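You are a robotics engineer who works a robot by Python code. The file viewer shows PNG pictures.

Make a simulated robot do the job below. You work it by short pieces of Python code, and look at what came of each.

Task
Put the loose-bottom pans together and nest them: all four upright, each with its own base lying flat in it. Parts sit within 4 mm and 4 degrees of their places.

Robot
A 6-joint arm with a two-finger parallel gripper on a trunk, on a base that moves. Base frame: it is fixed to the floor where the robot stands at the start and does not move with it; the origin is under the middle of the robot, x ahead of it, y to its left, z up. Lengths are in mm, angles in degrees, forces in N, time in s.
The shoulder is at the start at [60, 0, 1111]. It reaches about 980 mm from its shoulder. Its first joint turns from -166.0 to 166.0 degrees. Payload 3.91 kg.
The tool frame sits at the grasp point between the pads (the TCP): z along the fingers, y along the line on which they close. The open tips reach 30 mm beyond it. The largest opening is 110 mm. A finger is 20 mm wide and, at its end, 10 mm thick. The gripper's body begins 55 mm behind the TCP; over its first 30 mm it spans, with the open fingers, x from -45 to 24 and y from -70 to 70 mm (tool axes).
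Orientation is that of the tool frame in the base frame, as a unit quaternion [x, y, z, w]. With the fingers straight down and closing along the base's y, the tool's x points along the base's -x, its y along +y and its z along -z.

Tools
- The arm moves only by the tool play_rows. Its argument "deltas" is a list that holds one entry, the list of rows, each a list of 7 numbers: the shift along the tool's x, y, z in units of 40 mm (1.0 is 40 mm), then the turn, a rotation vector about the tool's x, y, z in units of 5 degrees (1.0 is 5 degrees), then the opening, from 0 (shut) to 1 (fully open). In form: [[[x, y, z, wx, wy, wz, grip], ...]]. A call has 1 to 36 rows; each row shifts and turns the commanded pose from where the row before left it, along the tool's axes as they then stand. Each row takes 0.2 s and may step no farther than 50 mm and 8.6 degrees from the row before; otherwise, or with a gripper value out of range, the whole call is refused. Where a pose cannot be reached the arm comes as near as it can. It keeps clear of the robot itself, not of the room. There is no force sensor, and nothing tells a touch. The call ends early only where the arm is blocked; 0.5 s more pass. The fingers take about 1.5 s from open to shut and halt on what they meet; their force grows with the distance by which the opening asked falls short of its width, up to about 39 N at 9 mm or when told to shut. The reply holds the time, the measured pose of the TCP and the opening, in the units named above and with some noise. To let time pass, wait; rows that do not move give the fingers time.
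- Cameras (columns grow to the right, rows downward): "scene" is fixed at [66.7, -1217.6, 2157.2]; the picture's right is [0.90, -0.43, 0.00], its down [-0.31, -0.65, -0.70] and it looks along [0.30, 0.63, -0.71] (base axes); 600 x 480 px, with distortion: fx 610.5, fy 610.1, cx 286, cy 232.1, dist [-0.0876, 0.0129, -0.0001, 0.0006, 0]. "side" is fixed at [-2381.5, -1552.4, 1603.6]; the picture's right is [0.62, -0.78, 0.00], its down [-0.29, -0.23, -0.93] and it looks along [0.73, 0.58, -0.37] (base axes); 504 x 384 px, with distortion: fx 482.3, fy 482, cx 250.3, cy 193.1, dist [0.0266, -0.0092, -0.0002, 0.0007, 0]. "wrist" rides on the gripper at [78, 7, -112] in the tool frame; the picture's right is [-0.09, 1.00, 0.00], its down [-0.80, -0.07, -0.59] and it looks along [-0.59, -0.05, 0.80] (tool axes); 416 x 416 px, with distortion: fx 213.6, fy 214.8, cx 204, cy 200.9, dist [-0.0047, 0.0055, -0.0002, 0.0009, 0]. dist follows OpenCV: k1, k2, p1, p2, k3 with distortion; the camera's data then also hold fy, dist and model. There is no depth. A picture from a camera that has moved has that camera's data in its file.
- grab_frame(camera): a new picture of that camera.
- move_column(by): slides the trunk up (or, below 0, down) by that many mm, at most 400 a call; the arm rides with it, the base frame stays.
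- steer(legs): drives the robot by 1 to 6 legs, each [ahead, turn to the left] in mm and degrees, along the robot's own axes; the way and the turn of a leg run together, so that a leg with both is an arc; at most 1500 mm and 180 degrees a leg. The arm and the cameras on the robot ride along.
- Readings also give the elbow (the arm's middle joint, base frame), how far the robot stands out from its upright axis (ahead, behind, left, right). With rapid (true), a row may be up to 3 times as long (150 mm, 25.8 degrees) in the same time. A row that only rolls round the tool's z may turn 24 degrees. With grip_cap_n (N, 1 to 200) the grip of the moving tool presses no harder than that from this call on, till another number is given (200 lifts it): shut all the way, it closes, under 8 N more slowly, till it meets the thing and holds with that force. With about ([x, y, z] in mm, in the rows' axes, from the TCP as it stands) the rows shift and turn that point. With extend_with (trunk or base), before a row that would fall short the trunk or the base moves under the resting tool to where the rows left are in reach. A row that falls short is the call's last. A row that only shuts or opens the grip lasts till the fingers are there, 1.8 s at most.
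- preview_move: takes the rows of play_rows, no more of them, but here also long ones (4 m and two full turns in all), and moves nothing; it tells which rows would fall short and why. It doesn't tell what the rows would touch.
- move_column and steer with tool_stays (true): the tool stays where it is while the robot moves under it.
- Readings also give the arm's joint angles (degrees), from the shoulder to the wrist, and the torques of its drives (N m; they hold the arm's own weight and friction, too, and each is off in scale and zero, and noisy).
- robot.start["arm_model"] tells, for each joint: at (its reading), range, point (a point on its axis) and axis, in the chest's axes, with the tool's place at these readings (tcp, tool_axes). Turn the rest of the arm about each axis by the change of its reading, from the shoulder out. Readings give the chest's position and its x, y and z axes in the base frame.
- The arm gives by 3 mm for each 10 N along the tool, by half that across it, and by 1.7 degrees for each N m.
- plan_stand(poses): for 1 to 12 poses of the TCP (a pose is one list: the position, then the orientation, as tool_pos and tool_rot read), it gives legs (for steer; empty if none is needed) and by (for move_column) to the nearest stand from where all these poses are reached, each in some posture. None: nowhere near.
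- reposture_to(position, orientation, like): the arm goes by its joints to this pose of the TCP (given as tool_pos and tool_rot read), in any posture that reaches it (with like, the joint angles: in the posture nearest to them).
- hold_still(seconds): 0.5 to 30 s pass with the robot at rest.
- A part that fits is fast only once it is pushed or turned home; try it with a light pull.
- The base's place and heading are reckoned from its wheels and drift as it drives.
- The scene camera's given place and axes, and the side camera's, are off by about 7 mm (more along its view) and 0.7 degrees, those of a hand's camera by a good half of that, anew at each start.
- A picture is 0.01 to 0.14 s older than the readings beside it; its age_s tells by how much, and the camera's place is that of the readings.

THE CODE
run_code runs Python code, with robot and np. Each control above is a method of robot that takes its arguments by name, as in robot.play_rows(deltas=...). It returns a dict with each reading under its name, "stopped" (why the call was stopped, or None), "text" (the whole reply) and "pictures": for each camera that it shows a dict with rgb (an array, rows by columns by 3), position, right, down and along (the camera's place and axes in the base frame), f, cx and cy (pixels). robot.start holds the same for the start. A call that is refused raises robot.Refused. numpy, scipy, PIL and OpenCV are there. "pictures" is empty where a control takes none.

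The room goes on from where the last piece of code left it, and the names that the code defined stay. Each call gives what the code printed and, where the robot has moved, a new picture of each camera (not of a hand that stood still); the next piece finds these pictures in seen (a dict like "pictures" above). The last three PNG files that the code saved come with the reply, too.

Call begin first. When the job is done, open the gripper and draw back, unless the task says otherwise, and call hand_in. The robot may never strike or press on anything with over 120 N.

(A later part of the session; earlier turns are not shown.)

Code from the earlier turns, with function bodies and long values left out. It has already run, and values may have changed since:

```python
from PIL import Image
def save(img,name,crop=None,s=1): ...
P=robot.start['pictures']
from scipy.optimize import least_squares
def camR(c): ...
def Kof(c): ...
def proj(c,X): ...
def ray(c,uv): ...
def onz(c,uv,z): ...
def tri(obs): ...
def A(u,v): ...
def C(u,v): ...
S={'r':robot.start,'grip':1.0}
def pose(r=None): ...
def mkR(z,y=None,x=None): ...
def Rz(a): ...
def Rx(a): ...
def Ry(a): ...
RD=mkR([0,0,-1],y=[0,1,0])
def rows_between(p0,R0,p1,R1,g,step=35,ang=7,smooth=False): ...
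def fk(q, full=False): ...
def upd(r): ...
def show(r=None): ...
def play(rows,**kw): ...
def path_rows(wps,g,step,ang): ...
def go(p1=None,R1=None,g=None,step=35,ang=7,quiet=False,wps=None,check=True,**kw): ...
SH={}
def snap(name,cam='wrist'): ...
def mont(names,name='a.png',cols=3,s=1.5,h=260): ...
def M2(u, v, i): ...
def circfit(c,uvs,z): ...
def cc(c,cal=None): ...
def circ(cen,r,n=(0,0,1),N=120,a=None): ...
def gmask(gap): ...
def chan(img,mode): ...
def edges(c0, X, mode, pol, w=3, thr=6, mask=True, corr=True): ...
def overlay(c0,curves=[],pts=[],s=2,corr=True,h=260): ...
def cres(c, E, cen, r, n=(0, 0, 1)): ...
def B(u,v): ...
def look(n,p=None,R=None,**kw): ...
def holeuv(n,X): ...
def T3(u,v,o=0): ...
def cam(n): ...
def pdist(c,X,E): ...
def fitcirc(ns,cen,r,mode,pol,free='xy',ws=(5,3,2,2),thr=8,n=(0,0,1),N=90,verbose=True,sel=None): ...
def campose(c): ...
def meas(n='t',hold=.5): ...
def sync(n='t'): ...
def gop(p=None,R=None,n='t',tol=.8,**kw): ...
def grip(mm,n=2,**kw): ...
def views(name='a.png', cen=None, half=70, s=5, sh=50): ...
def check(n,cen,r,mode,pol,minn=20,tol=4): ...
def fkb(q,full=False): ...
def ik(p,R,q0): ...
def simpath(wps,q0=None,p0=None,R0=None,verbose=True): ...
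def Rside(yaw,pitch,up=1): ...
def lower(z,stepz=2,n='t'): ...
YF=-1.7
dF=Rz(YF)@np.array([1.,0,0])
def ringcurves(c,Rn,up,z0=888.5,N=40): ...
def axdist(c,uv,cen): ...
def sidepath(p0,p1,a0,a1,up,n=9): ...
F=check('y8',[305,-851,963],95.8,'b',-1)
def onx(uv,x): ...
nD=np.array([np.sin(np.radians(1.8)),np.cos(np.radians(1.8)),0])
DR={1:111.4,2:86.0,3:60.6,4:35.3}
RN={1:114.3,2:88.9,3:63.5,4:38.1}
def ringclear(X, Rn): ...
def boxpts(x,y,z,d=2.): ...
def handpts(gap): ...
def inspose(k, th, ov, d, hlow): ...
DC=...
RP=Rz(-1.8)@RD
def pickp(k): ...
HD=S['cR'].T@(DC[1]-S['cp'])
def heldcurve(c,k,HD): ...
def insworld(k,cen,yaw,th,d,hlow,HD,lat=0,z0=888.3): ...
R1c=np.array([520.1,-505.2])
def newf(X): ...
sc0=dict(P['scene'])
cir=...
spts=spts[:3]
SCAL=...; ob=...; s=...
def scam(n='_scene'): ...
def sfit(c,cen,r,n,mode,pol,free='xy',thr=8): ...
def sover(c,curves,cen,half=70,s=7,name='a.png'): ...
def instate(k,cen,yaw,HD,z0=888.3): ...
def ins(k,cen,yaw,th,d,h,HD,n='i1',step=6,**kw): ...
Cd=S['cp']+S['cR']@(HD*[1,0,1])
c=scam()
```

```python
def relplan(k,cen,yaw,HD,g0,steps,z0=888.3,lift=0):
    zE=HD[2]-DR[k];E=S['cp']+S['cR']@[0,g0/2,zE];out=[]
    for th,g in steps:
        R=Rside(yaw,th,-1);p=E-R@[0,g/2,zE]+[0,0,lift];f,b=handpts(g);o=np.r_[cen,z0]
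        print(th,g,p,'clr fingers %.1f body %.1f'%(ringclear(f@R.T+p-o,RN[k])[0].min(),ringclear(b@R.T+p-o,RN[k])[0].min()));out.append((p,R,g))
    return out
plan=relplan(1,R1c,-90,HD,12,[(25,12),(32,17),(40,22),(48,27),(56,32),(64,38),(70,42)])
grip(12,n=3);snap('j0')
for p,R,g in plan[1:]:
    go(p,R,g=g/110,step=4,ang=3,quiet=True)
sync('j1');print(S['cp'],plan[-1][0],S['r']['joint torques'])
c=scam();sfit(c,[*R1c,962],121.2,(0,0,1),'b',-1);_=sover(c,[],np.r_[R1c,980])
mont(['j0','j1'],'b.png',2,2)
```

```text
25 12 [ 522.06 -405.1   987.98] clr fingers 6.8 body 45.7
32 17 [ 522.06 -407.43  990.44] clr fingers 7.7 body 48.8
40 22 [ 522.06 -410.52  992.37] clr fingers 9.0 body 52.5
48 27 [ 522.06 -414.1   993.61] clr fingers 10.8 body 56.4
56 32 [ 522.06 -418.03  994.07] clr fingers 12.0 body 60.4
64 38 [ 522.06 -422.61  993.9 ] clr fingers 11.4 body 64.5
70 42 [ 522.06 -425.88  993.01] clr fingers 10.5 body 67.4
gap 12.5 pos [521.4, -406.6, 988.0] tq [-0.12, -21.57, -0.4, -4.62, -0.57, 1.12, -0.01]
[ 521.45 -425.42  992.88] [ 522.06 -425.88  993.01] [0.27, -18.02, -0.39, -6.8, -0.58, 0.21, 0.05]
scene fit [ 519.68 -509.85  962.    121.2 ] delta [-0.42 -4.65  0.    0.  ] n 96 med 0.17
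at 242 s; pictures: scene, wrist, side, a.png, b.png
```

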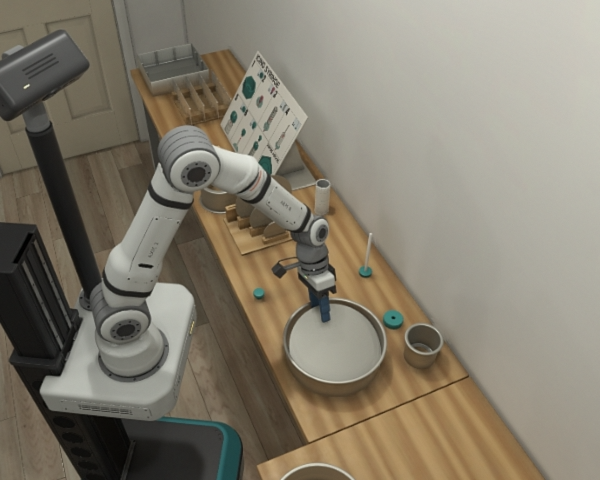

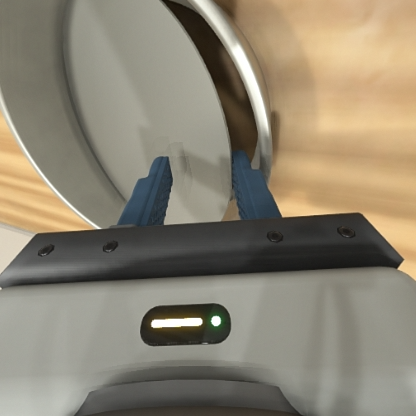

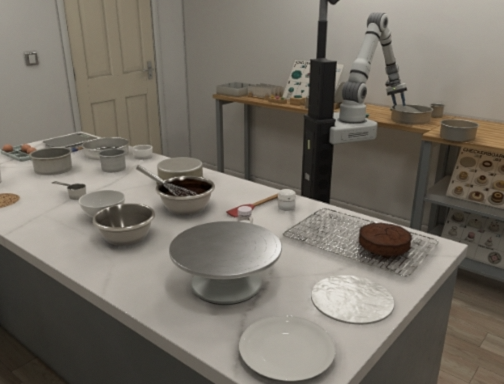

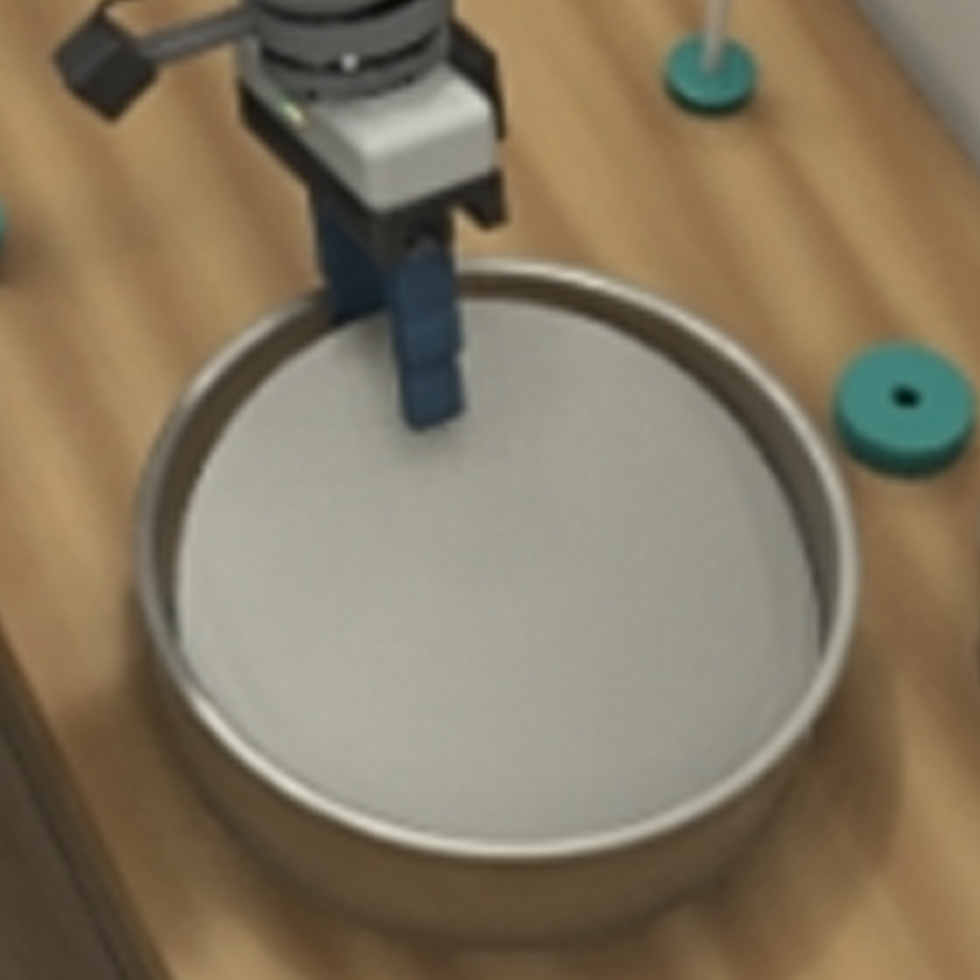

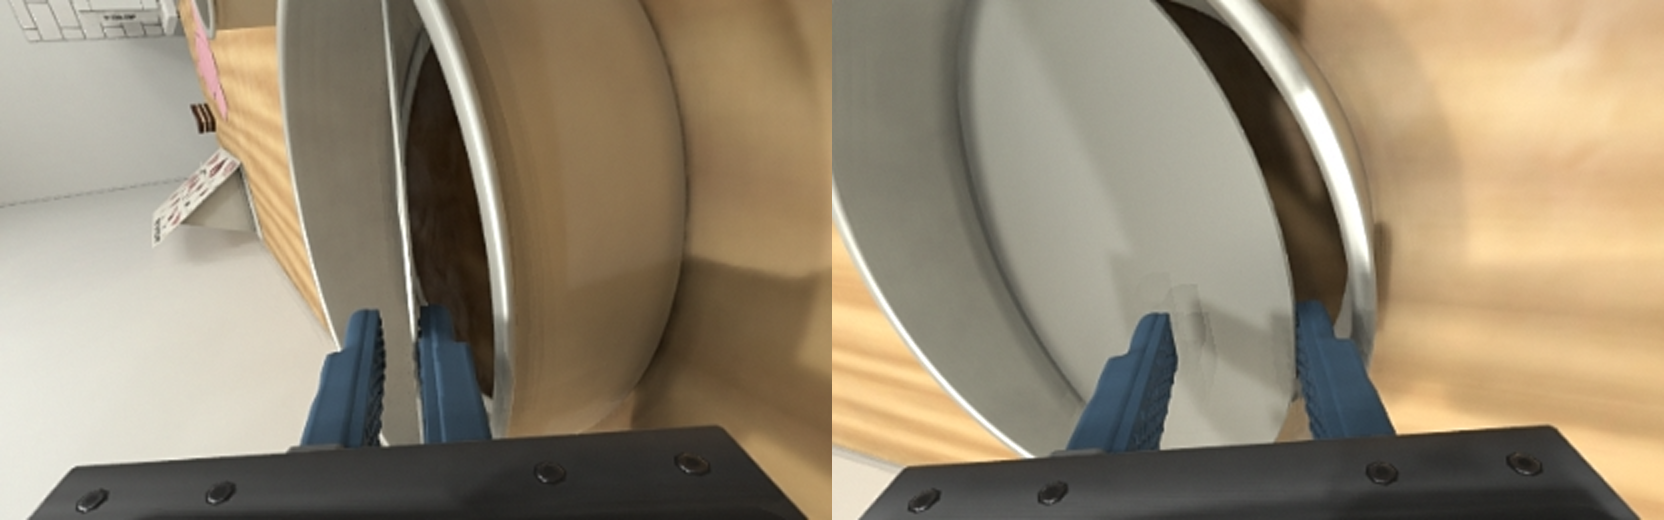

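```python
go(S['cp']-S['cR'][:,2]*30+[0,2,0],step=4,quiet=True);sync('j2')
go(S['cp']+[0,0,60],quiet=True)
gop([540,-508,1170],RD,n='j3',tol=3)
R1c=check('j3',[519.8,-510,962],121.2,'b',-1,tol=8)
mont([overlay(SH['j2']),overlay(SH['j3'],[circ([*R1c,891.5],111.4,N=40)])],'b.png',2)
c=scam();_=sover(c,[],np.r_[R1c,940])
```

```text
at [ 540.23 -507.77 1171.21] e [0.23 0.23 1.21] a [-0.08 -0.1  -0.05] gap 42.6 q [-10.2, 14.5, 0.0, 99.1, -0.1, 66.4, -20.0]
check [ 520.42 -510.01  962.    121.2 ] good 40 of 56
at 248 s; pictures: scene, wrist, side, b.png, a.png
```

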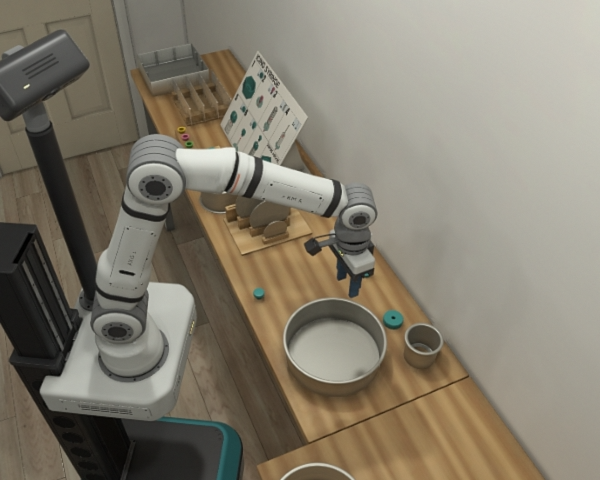

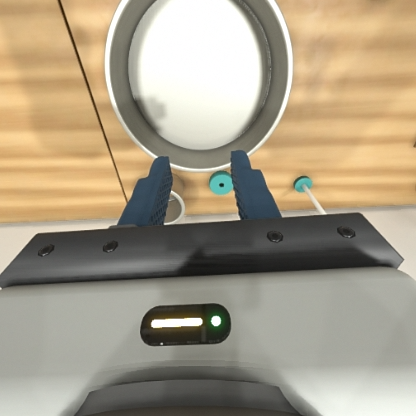

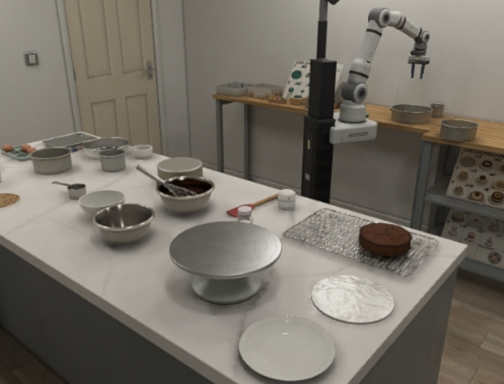

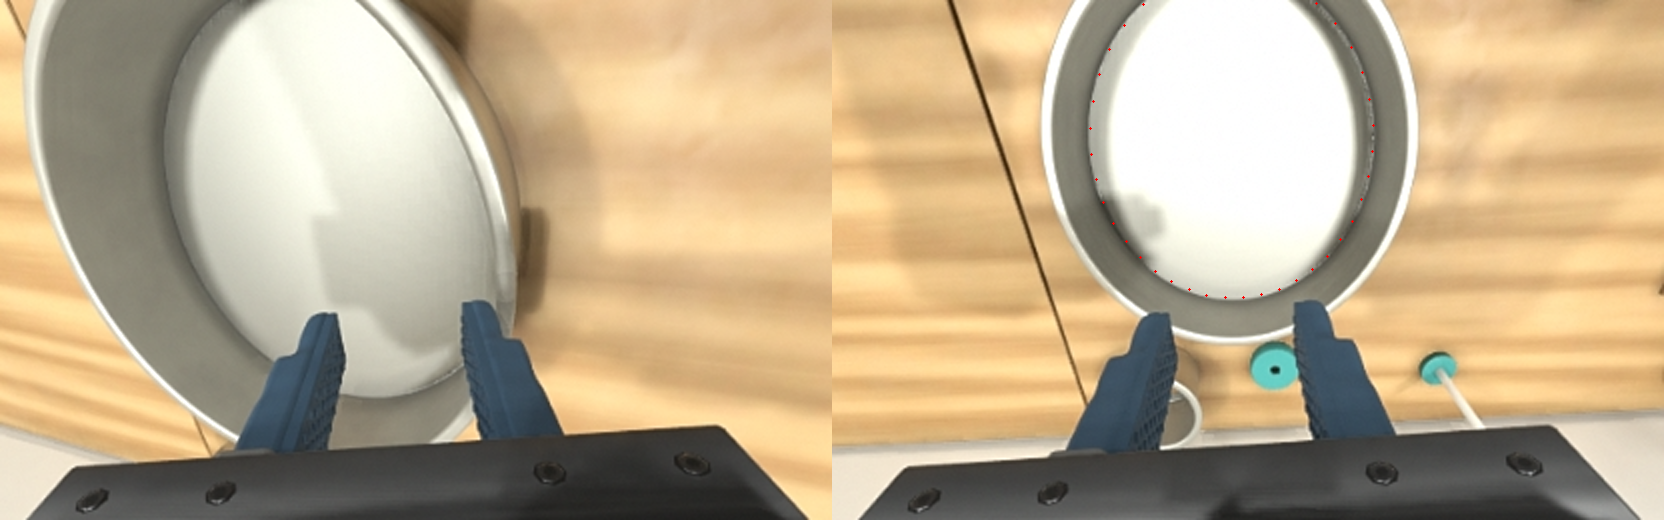

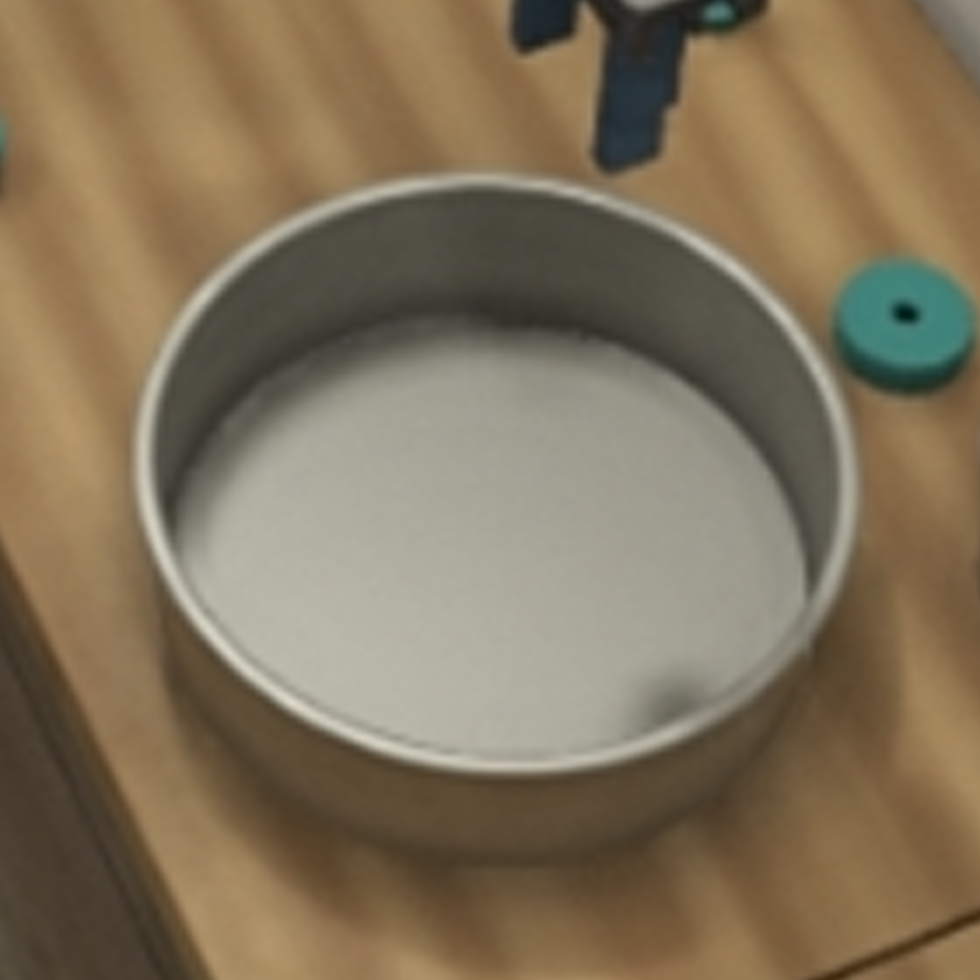

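```python
_=sover(c,[circ([*R1c,891.5],111.4,N=50)],np.r_[R1c,940],name='c.png')
def prepick(k):
    go(pickp(k)+[0,0,130],RP,g=30/110,ang=8,quiet=True);sync()
    go(pickp(k)+[0,0,40],RP,step=20,quiet=True);sync('p0');print(S['cp']-pickp(k))
    mont([overlay(SH['p0'],[circ(DC[j],DR[j],nD,N=60) for j in DC if j>=k],s=4)],'b.png',1)
go([550,-200,1210],RP,quiet=True)
prepick(2)
```

```text
[ 0.71 -0.48 38.41]
at 254 s; pictures: scene, wrist, side, c.png, b.png
```

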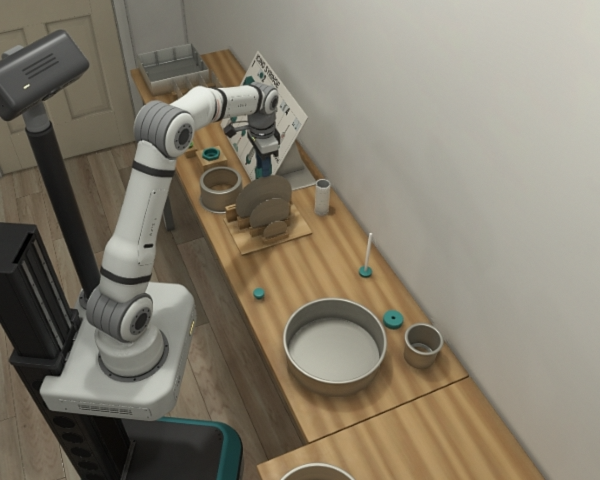

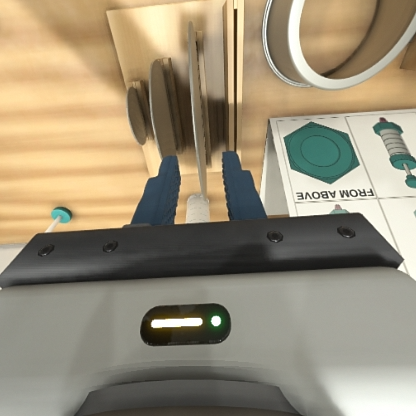

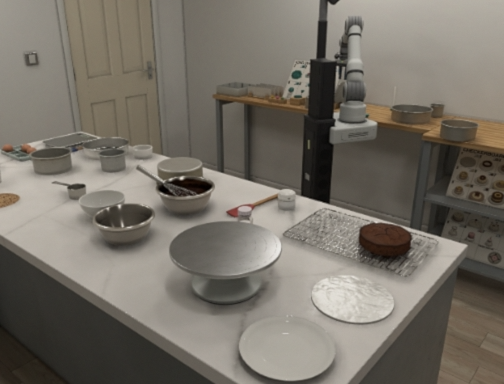

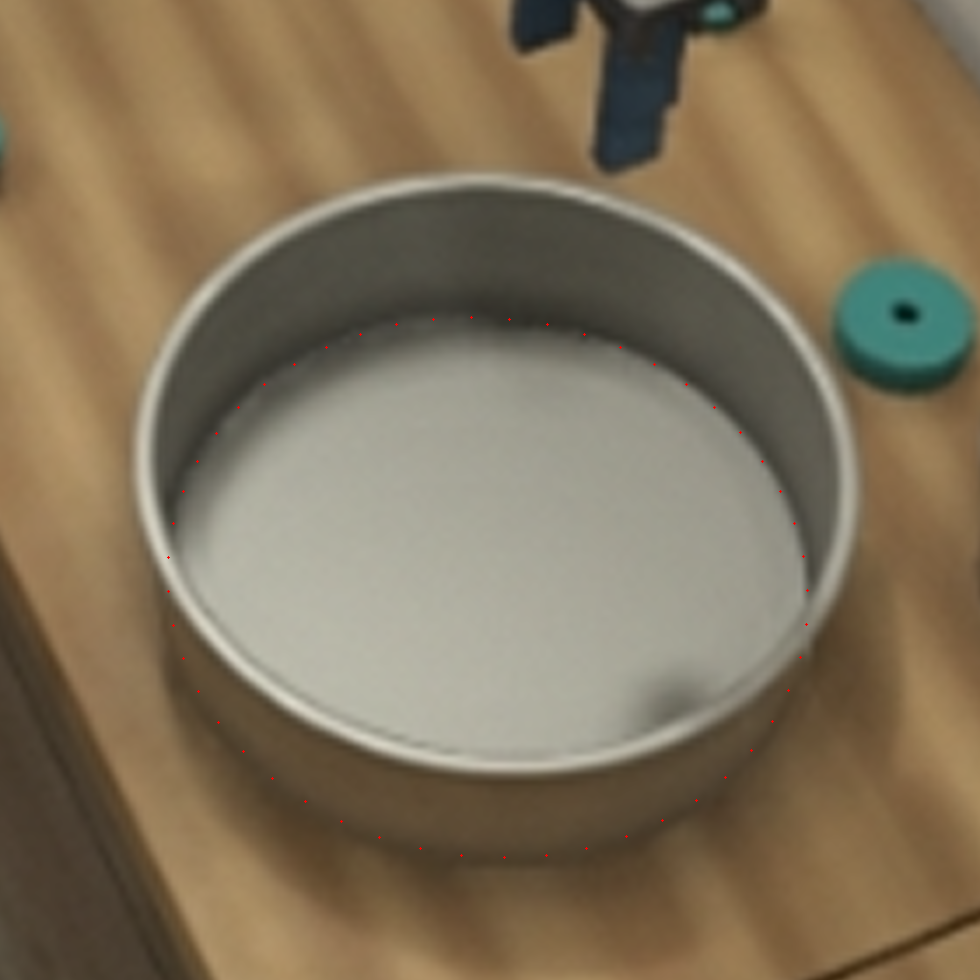

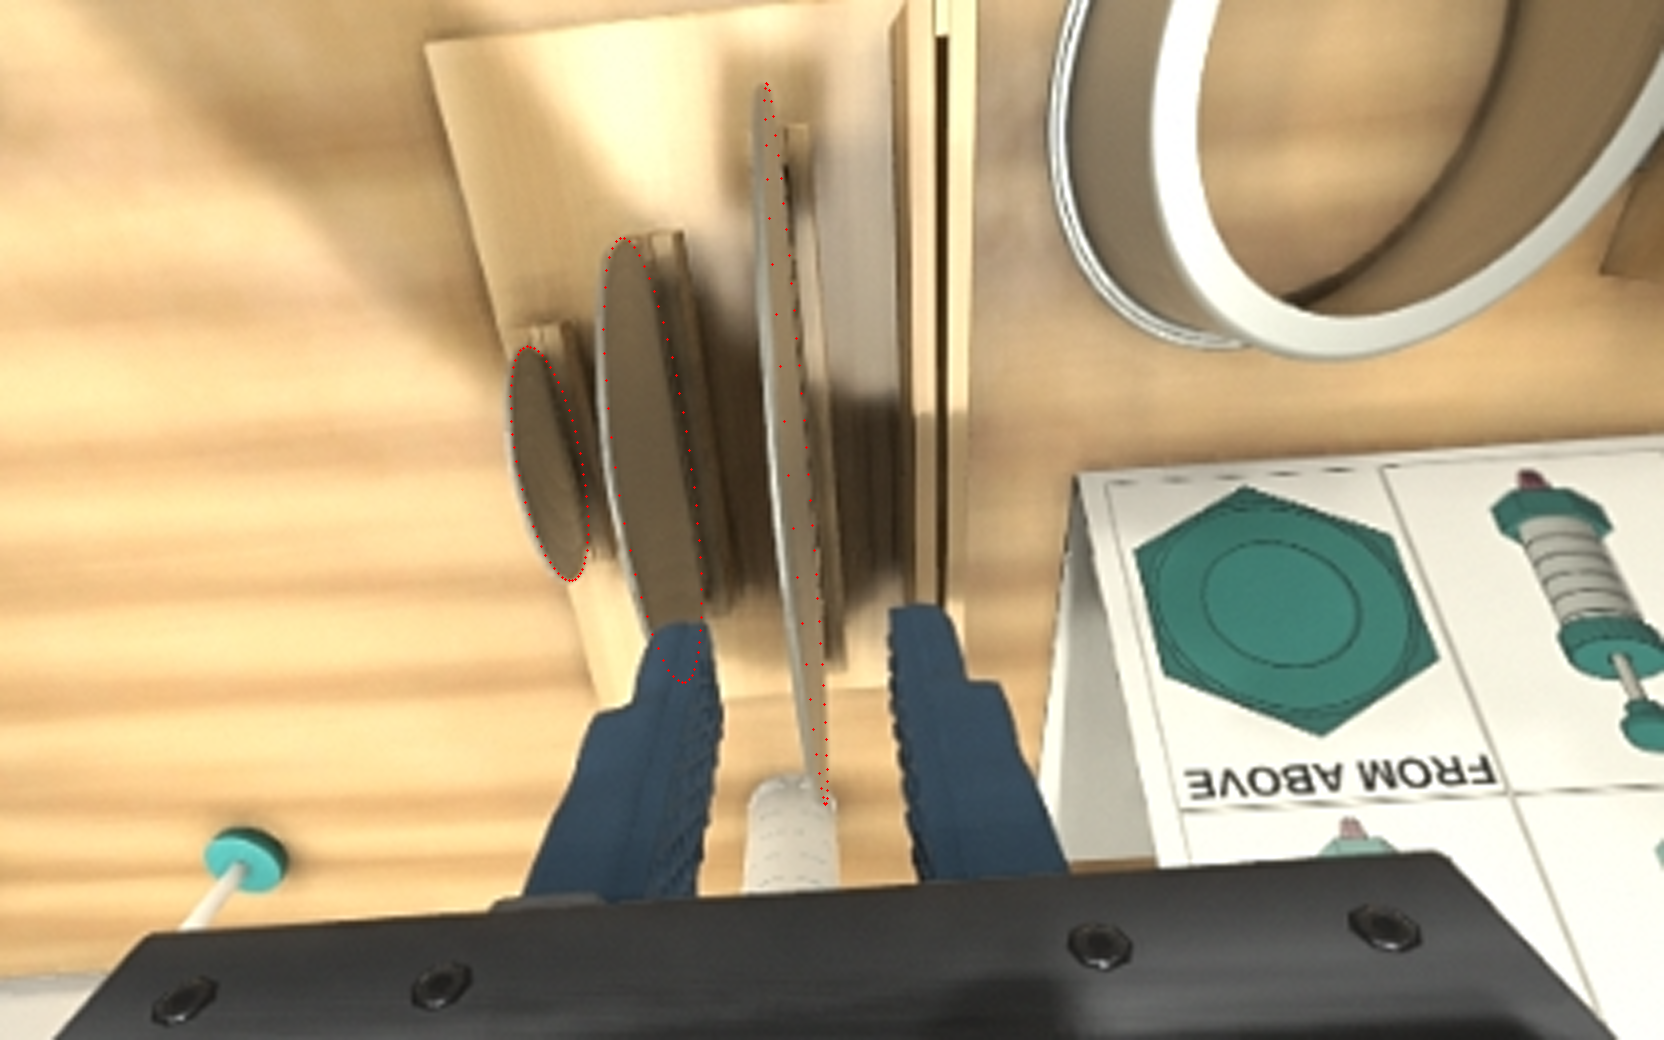

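```python
def pick(k,dy):
    p=pickp(k)+[0,dy,0]
    go(p,RP,step=10,quiet=True);sync('p1');print(S['cp']-p)
    if np.linalg.norm((S['cp']-p)[:2])>1.3: go(p,RP,quiet=True);sync('p1');print(S['cp']-p)
    grip(0);sync('p2');HD=S['cR'].T@(DC[k]-S['cp']);print('disc in tool',HD)
    go(S['cp']+[0,0,15],RP,step=5,quiet=True);print(S['r']['joint torques'])
    go(S['cp']+[0,0,50],RP,step=12,quiet=True);sync('p4');print(S['r']['joint torques'],S['r']['finger_gap'])
    return HD
HD=pick(2,-1)
go([555,-13,1230],RP,step=25,quiet=True)
go([520,-230,1230],RD,step=25,quiet=True)
go([520,-400,1130],Rside(-90,32,-1),step=25,ang=6,quiet=True);sync('i0')
c=scam();Cd=S['cp']+S['cR']@(HD*[1,0,1])
x=sfit(c,Cd,DR[2],S['cR'][:,1],'b',-1,'xyr')
_=sover(c,[circ(Cd,DR[2],S['cR'][:,1],N=60)],Cd)
pA,RA=insworld(2,F,-75,32,0,90,HD,z0=889.3)
simpath([(pA+[0,0,50],RA),(pA-[0,0,90],RA),(pA-[0,0,70],Rside(-75,72,-1))])
```

```text
[-1.7   0.25  0.04]
[ 0.81 -0.59 -0.23]
gap 1.1 pos [555.6, -12.8, 1076.4] tq [0.19, -22.56, -0.37, -8.55, -0.11, -0.02, -0.01]
disc in tool [-0.16  0.65 93.72]
[0.49, -22.54, -0.09, -8.83, -0.35, 0.17, 0.05]
[0.11, -22.31, -0.29, -9.5, -0.09, -0.04, 0.03] 1.1
scene fit [ 519.2  -479.83 1077.63   86.68] delta [-2.07  0.05  0.    0.68] n 111 med 0.09
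[ 282. -774. 1125.] q [  29.    3.  140. -146.   24.   67.] e 0.0 min [ -38.   -0.  125. -146.   24.   45.] max [ 29.  14. 144. -64.  70.  67.] wrist [ 237. -606. 1234.]
[ 282. -774.  985.] q [  29.   26.  144. -163.   49.   87.] e 0.0 min [  29.   14.  143. -163.   36.   80.] max [  29.   26.  144. -158.   49.   87.] wrist [ 237. -606. 1094.]
[ 282. -774. 1005.] q [ 33.  19. 124. -11.  19. -69.] e 0.0 min [  31.   19.  124. -157.    7.  -69.] max [ 33.  21. 139. -11.  25.  79.] wrist [ 266. -713. 1200.]
at 268 s; pictures: scene, wrist, side, a.png
```

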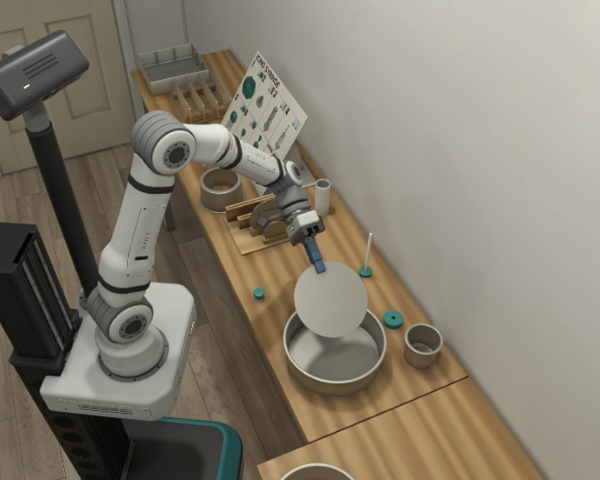

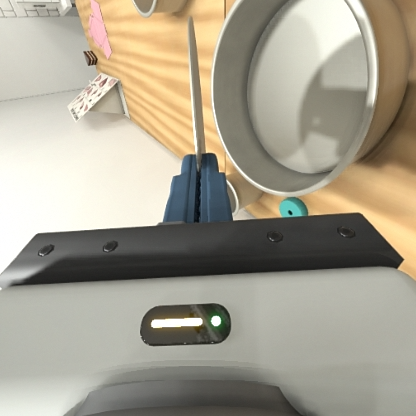

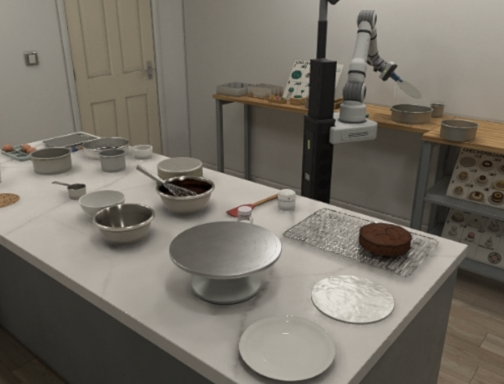

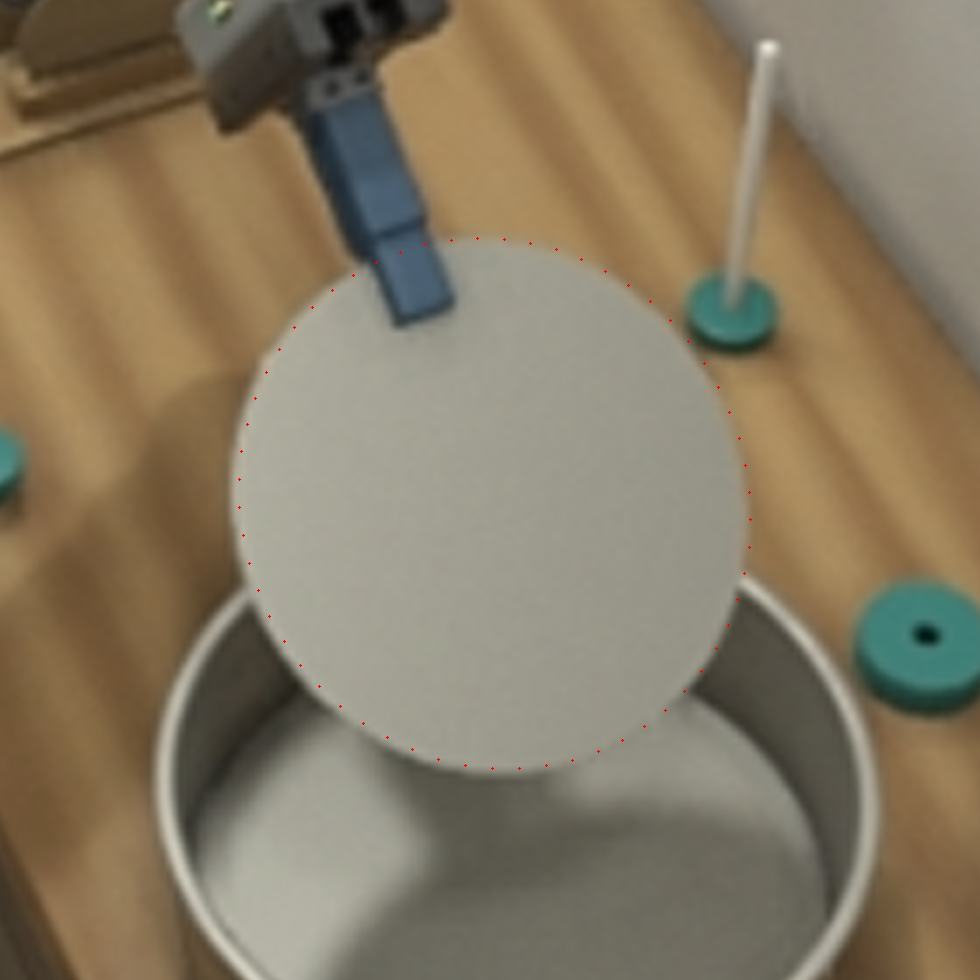

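```python
HD[0]+=1.0
UP=1
def insworld(k,cen,yaw,th,d,hlow,HD,lat=0,z0=888.3):
    R=Rside(yaw,th,UP);e=Rz(yaw)@np.array([1.,0,0])
    C_=np.r_[cen,z0]+e*d+Rz(yaw)@[0,-lat,0]+[0,0,hlow+DR[k]*np.sin(np.radians(th))+.8*np.cos(np.radians(th))]
    return C_-R@(HD*[1,0,1]),R
def relplan(k,cen,yaw,HD,g0,steps,z0=888.3,lift=0):
    zE=HD[2]-DR[k];E=S['cp']+S['cR']@[0,-UP*g0/2,zE];out=[]
    for th,g in steps:
        R=Rside(yaw,th,UP);p=E-R@[0,-UP*g/2,zE]+[0,0,lift];f,b=handpts(g);o=np.r_[cen,z0]
        print(th,g,p,'clr fingers %.1f body %.1f'%(ringclear(f@R.T+p-o,RN[k])[0].min(),ringclear(b@R.T+p-o,RN[k])[0].min()));out.append((p,R,g))
    return out
Z2=889.3
pA,RA=insworld(2,F,YF,32,0,90,HD,z0=Z2)
simpath([([480,-520,1220],RD),([320,-850,1210],Rside(YF,90,1)),(pA+[0,0,60],RA),(pA-[0,0,90],RA),(pA-[0,0,70],Rside(YF,72,1))])
go([480,-520,1220],RD,step=25,ang=6,quiet=True)
go([320,-850,1210],Rside(YF,90,1),step=25,ang=7,quiet=True);sync('i0')
F=check('i0',[*F,963.3],95.8,'b',-1)
pA,RA=insworld(2,F,YF,32,0,90,HD,z0=Z2)
go(pA+[0,0,50],RA,step=20,ang=6,quiet=True);sync()
ins(2,F,YF,32,0,90,HD,n='i1',step=12,z0=Z2)
mont([overlay(SH['i1'],[heldcurve(SH['i1'],2,HD*[1,0,1])]+ringcurves(F,88.9,True,z0=Z2),s=4)],'b.png',1);views(cen=np.r_[F,1000])
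```

```text
[ 480. -520. 1220.] q [ -6.   6. 103.   0.  72. -24.] e 0.0 min [-37.   4. 103. -48.  63. -24.] max [ -6.  11. 116.   0.  72.  31.] wrist [ 480. -520. 1425.]
[ 320. -850. 1210.] q [35. 24. 79.  0. 77. 27.] e 0.0 min [  1.   6.  79.   0.  72. -18.] max [ 35.  24. 103.   0.  77.  27.] wrist [ 320. -850. 1415.]
[ 224. -849. 1135.] q [ 63.  25. 106.  64.  71. -37.] e 0.0 min [ 42.  19.  89.  15.  62. -37.] max [ 63.  25. 106.  64.  71.  14.] wrist [  50. -844. 1244.]
[ 224. -849.  985.] q [ 63.  40. 109.  71.  64. -55.] e 0.0 min [ 63.  32. 109.  67.  64. -55.] max [ 63.  40. 109.  71.  67. -46.] wrist [  50. -844. 1094.]
[ 224. -849. 1005.] q [ 51.  30. 106.  26.  44.  -8.] e 0.0 min [ 51.  30. 106.  26.  44. -44.] max [ 60.  35. 109.  61.  54.  -8.] wrist [ 160. -848. 1200.]
check [ 303.76 -852.38  963.3    95.8 ] good 73 of 76
d -0.3 lat -0.5 hlow 88.6 th 32.1 tq [-0.26, -21.57] [-7.52, 0.81, 0.92, 0.02] gap 1.1
at 279 s; pictures: scene, wrist, side, b.png, a.png
```

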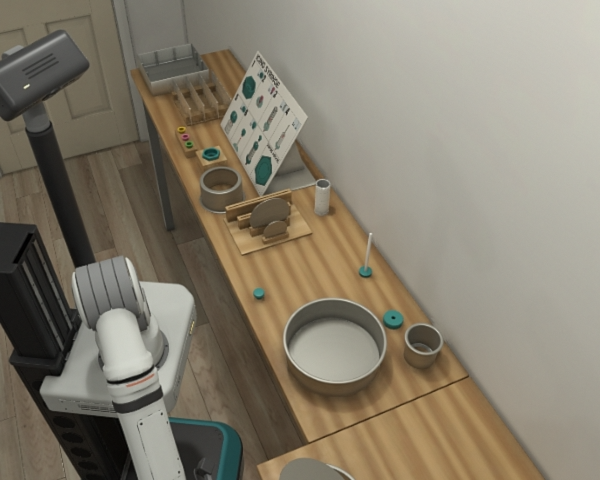

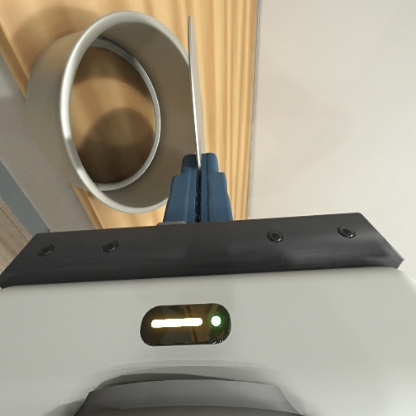

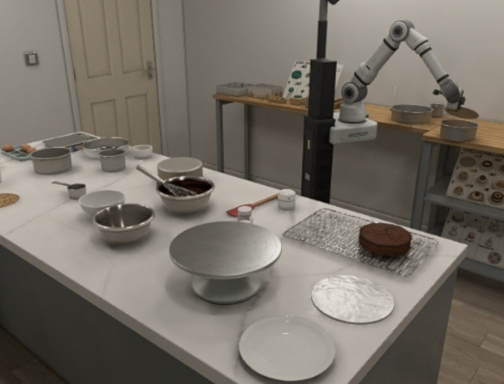

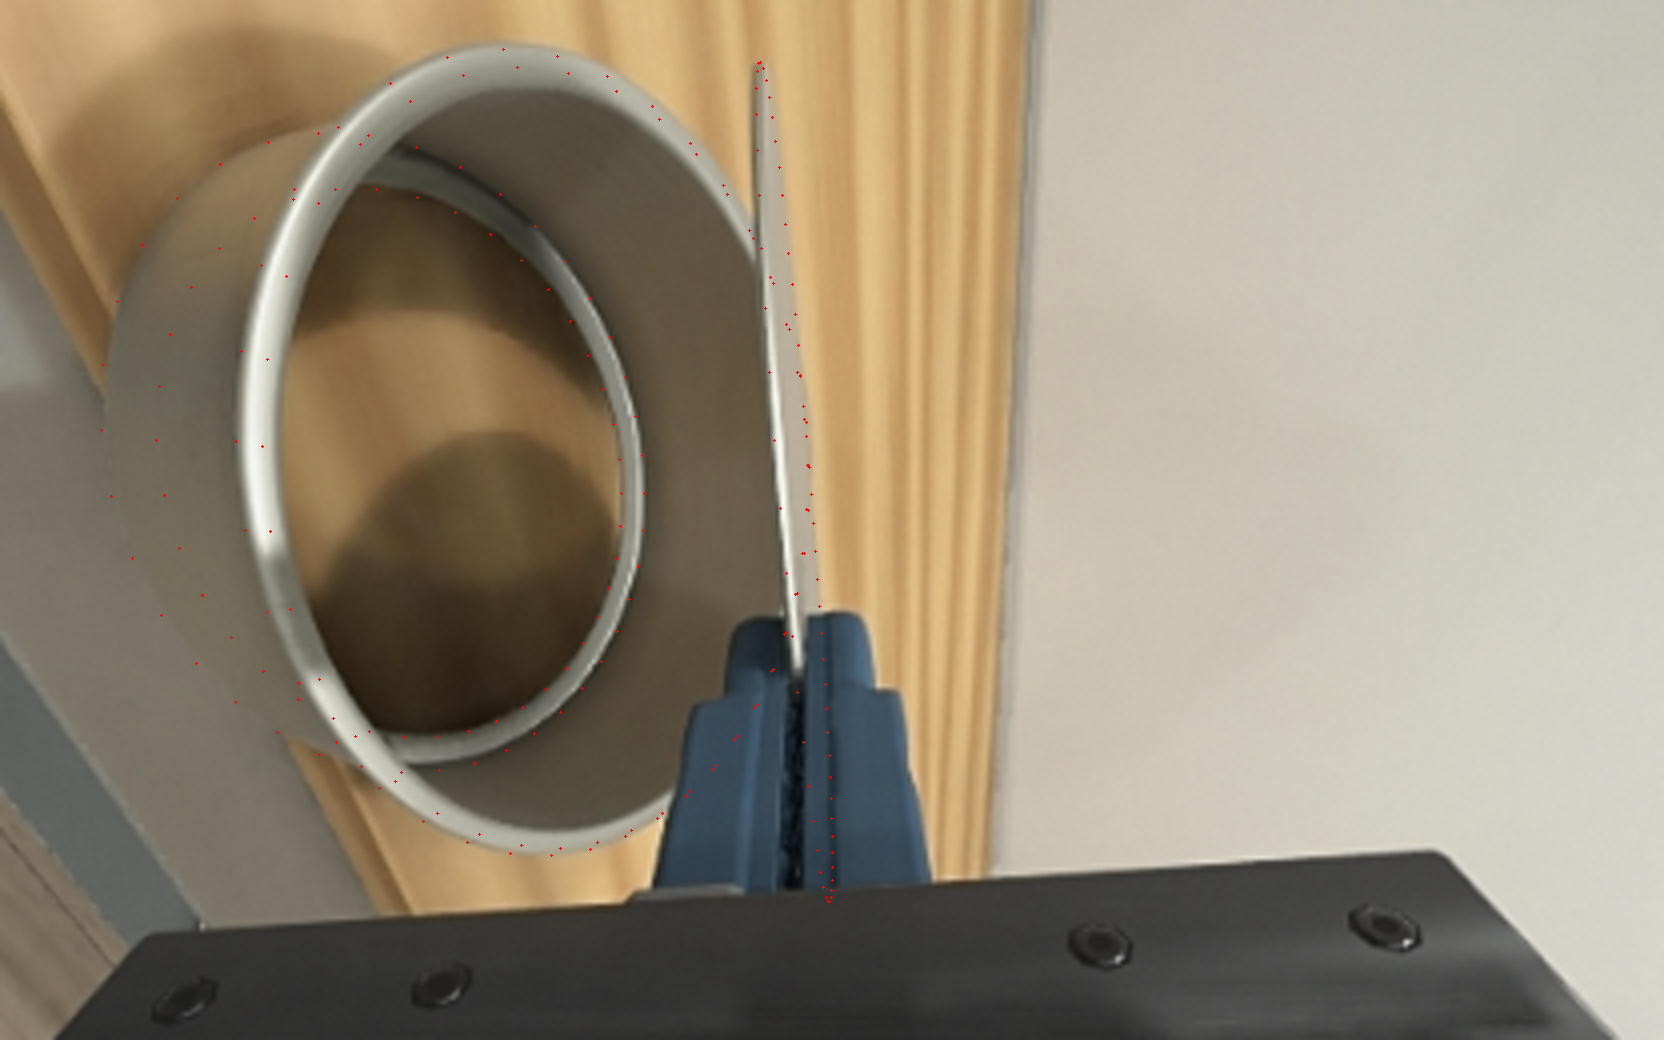

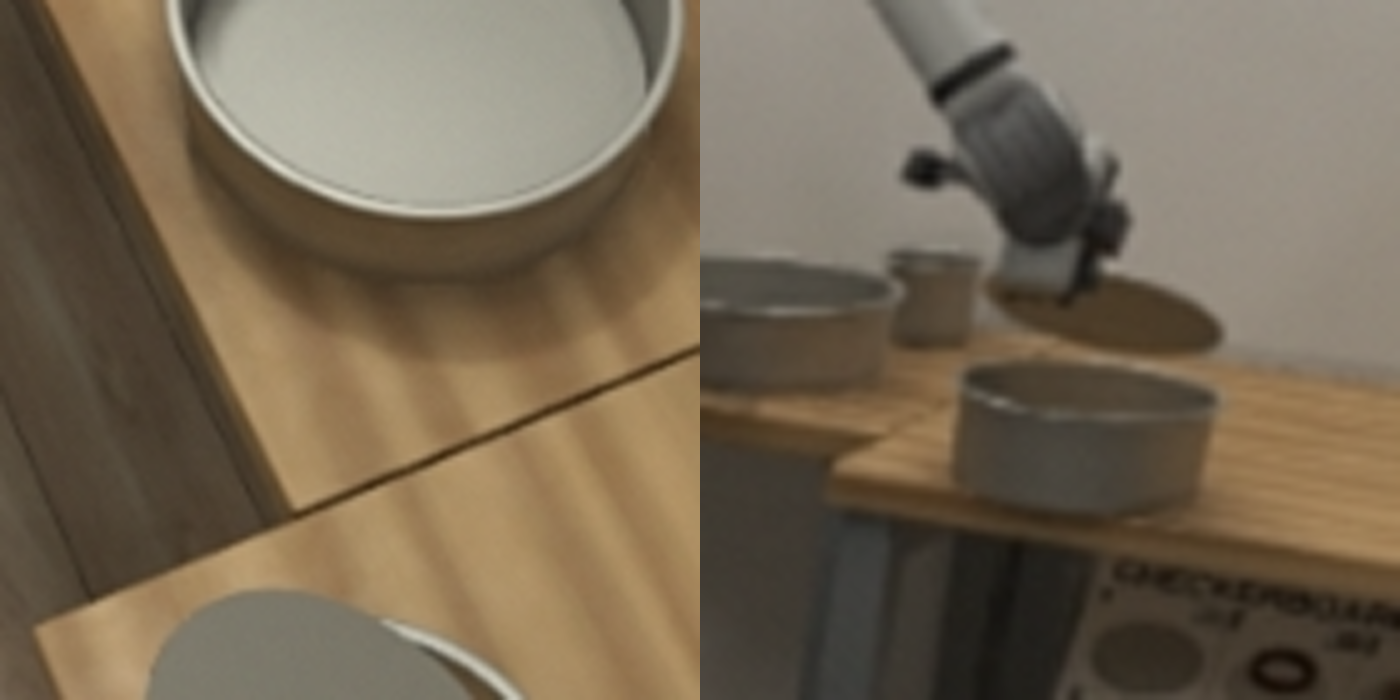

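```python
F=np.array([303.7,-851.7])
def touch(k,cen,yaw,HD,z0,nmax=5,dz=1.7,thr=.2):
    t0=np.array(S['r']['joint torques'][4:6])
    for i in range(nmax):
        go(S['cp']-[0,0,dz],quiet=True);cp,cR=S['cp'].copy(),S['cR'].copy();sync('i2');instate(k,cen,yaw,HD,z0);S['cp'],S['cR']=cp,cR
        if np.linalg.norm(np.array(S['r']['joint torques'][4:6])-t0)>thr:return True
    return False
for d,h in((2,65),(2,45),(2,28),(4,15)): ins(2,F,YF,32,d,h,HD,z0=Z2)
ins(2,F,YF,32,9,8,HD,step=3,z0=Z2)
print(touch(2,F,YF,HD,Z2))
mont([overlay(SH['i2'],ringcurves(F,88.9,True,z0=Z2),s=4)],'b.png',1)
```

```text
d 2.7 lat 0.2 hlow 65.2 th 32.2 tq [-0.1, -21.86] [-7.22, 0.73, 0.97, 0.07] gap 1.1
d 1.5 lat 0.8 hlow 46.8 th 31.8 tq [-0.47, -22.41] [-6.8, 0.67, 0.99, 0.04] gap 1.1
d 2.2 lat -1.1 hlow 27.4 th 32.0 tq [-0.24, -22.31] [-6.62, 0.62, 1.04, 0.06] gap 1.1
d 3.6 lat -0.5 hlow 14.0 th 32.0 tq [-0.15, -22.88] [-6.53, 0.61, 1.04, 0.04] gap 1.1
d 9.7 lat 0.1 hlow 7.8 th 32.2 tq [-0.09, -22.82] [-6.28, 0.62, 1.09, -0.01] gap 1.1
d 8.3 lat -0.2 hlow 6.5 th 32.1 tq [-0.16, -23.3] [-6.34, 0.63, 1.04, 0.05] gap 1.1
d 10.0 lat 1.3 hlow 4.3 th 32.2 tq [-0.09, -23.17] [-6.31, 0.58, 1.07, 0.04] gap 1.1
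d 8.4 lat 0.5 hlow 3.5 th 32.1 tq [0.0, -23.07] [-6.41, 0.61, 1.06, 0.03] gap 1.1
d 9.0 lat 1.2 hlow 2.2 th 32.0 tq [-0.13, -22.42] [-6.16, 0.59, 0.94, 0.02] gap 1.1
d 9.7 lat 0.6 hlow 1.4 th 31.7 tq [-0.57, -21.54] [-5.63, 0.39, 0.61, 0.04] gap 1.1
True
at 292 s; pictures: scene, wrist, side, b.png
```

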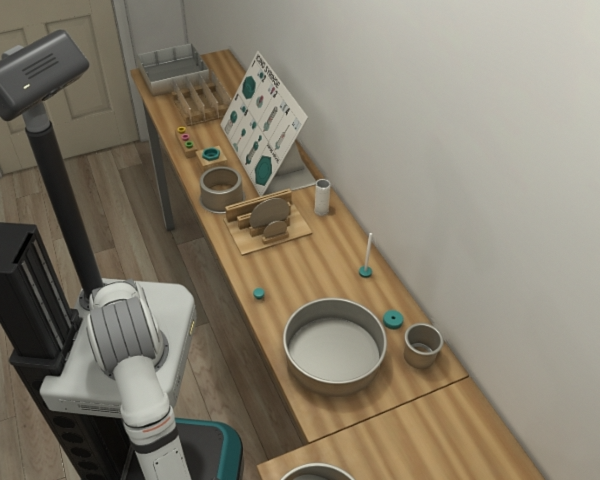

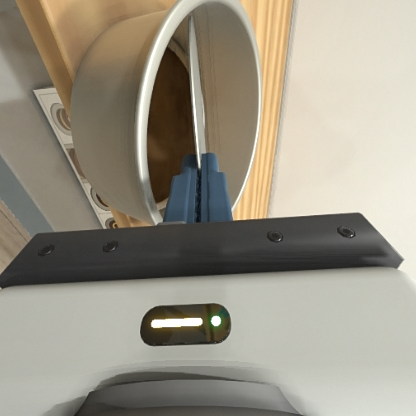

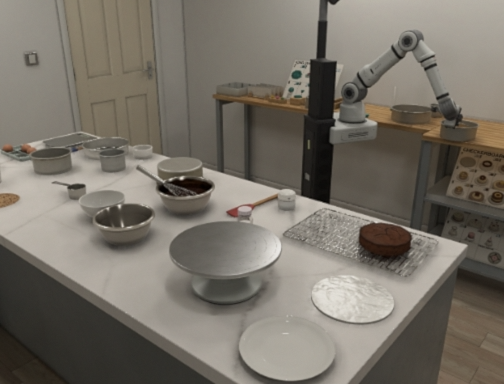

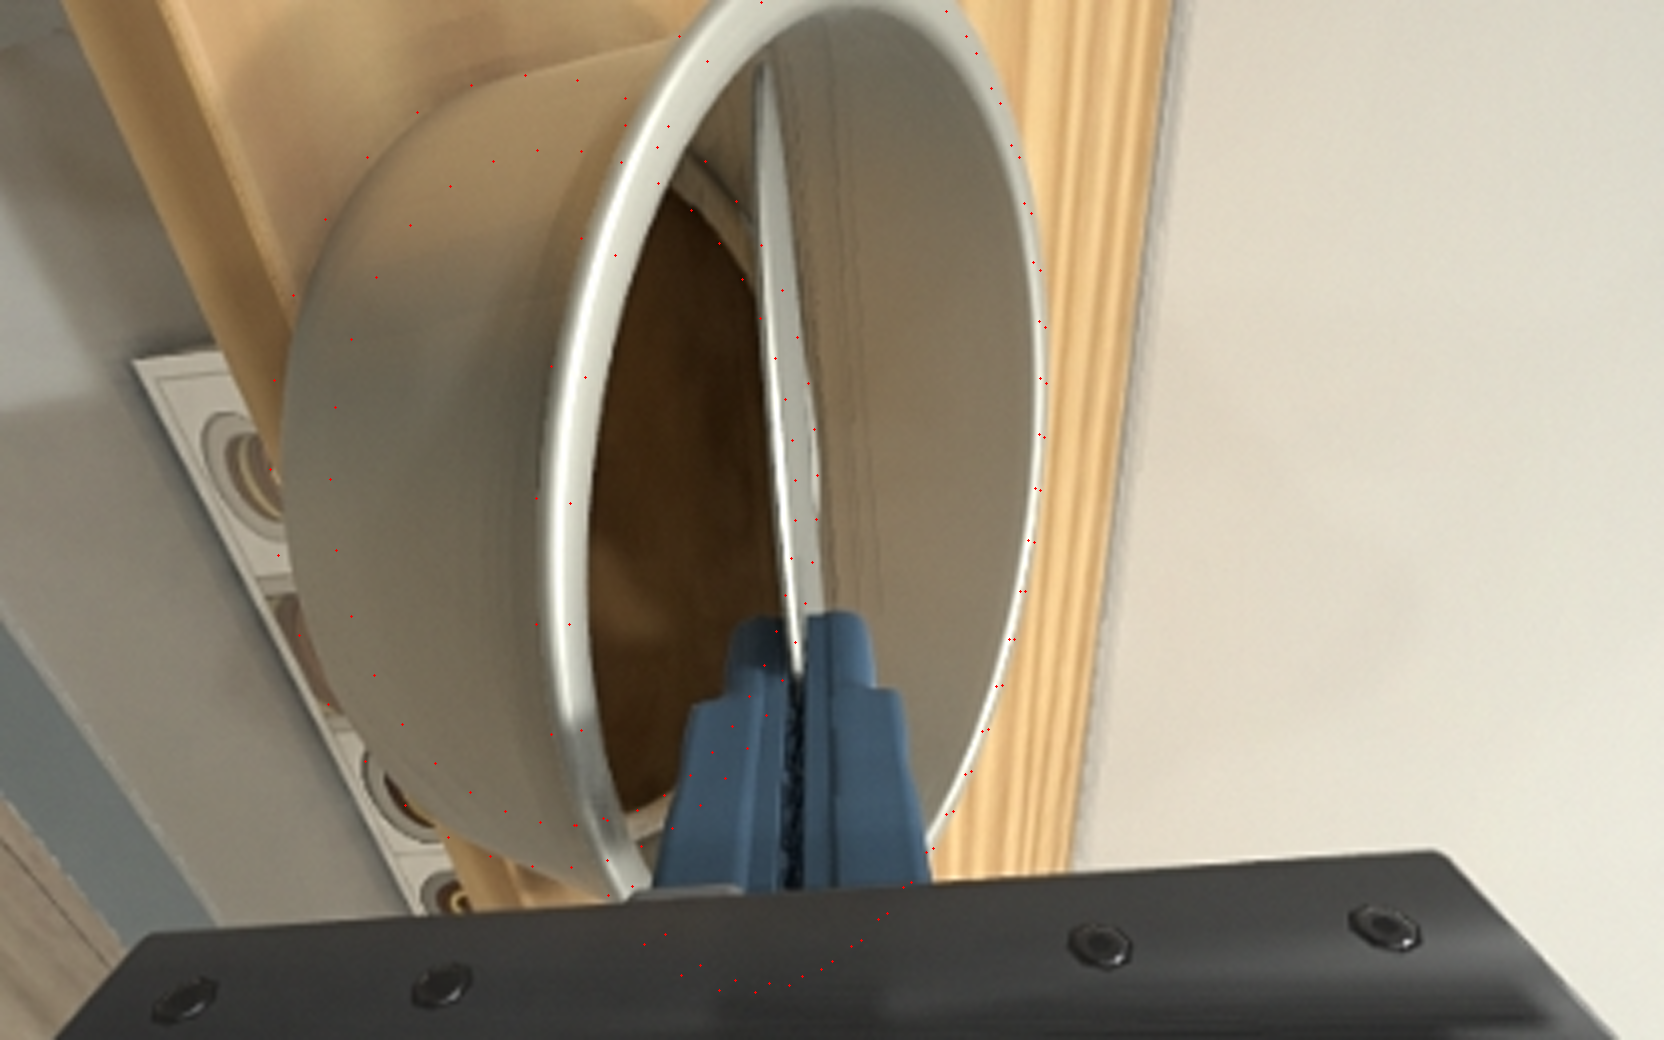

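```python
go(S['cp']+[0,0,2],quiet=True);sync();instate(2,F,YF,HD,Z2)
plan=relplan(2,F,YF,HD,11,[(32,11),(39,16),(47,21),(55,26),(63,31),(70,36)],z0=Z2)
grip(11,n=3);snap('j0')
for p,R,g in plan[1:]:
    go(p,R,g=g/110,step=4,ang=3,quiet=True)
sync('j1');print(S['cp'],plan[-1][0],S['r']['joint torques'])
go(S['cp']-S['cR'][:,2]*30-dF*2,step=4,quiet=True);sync('j2')
go(S['cp']+[0,0,60],quiet=True)
gop([315,-851,1130],Rside(YF,90,1),n='j3',tol=3)
F=check('j3',[*(F+dF*4),963.3],95.8,'b',-1,tol=10)
mont([overlay(SH['j0']),overlay(SH['j1']),overlay(SH['j2']),overlay(SH['j3'],[circ([*F,Z2+3.2],86,N=40)])],'b.png',2)
```

```text
d 8.7 lat 0.9 hlow 1.9 th 32.1 tq [-0.16, -22.94] [-6.23, 0.54, 1.03, 0.05] gap 1.1
32 11 [ 233.02 -851.08  987.34] clr fingers 8.0 body 45.2
39 16 [ 235.68 -851.16  989.66] clr fingers 9.1 body 48.6
47 21 [ 239.06 -851.26  991.39] clr fingers 10.5 body 52.6
55 26 [ 242.86 -851.37  992.36] clr fingers 12.3 body 56.9
63 31 [ 246.95 -851.49  992.5 ] clr fingers 14.2 body 61.3
70 36 [ 250.91 -851.61  991.99] clr fingers 13.8 body 65.1
gap 11.4 pos [233.4, -850.9, 986.6] tq [-0.33, -22.49, -0.34, -6.13, 0.49, 0.9, 0.01]
[ 251.24 -851.72  992.63] [ 250.91 -851.61  991.99] [-0.32, -21.37, -0.22, -7.46, 0.33, 0.02, -0.04]
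at [ 314.79 -851.35 1129.08] e [-0.21 -0.35 -0.92] a [ 0.25 -0.01 -0.13] gap 35.3 q [35.1, 26.6, 0.0, 87.7, 0.2, 66.0, 26.3]
Traceback (most recent call last):
  File "code46", line 11, in <module>
    F=check('j3',[*(F+dF*4),963.3],95.8,'b',-1,tol=10)
                    ~^~~~~
ValueError: operands could not be broadcast together with shapes (2,) (3,)
at 306 s; pictures: scene, wrist, side
```

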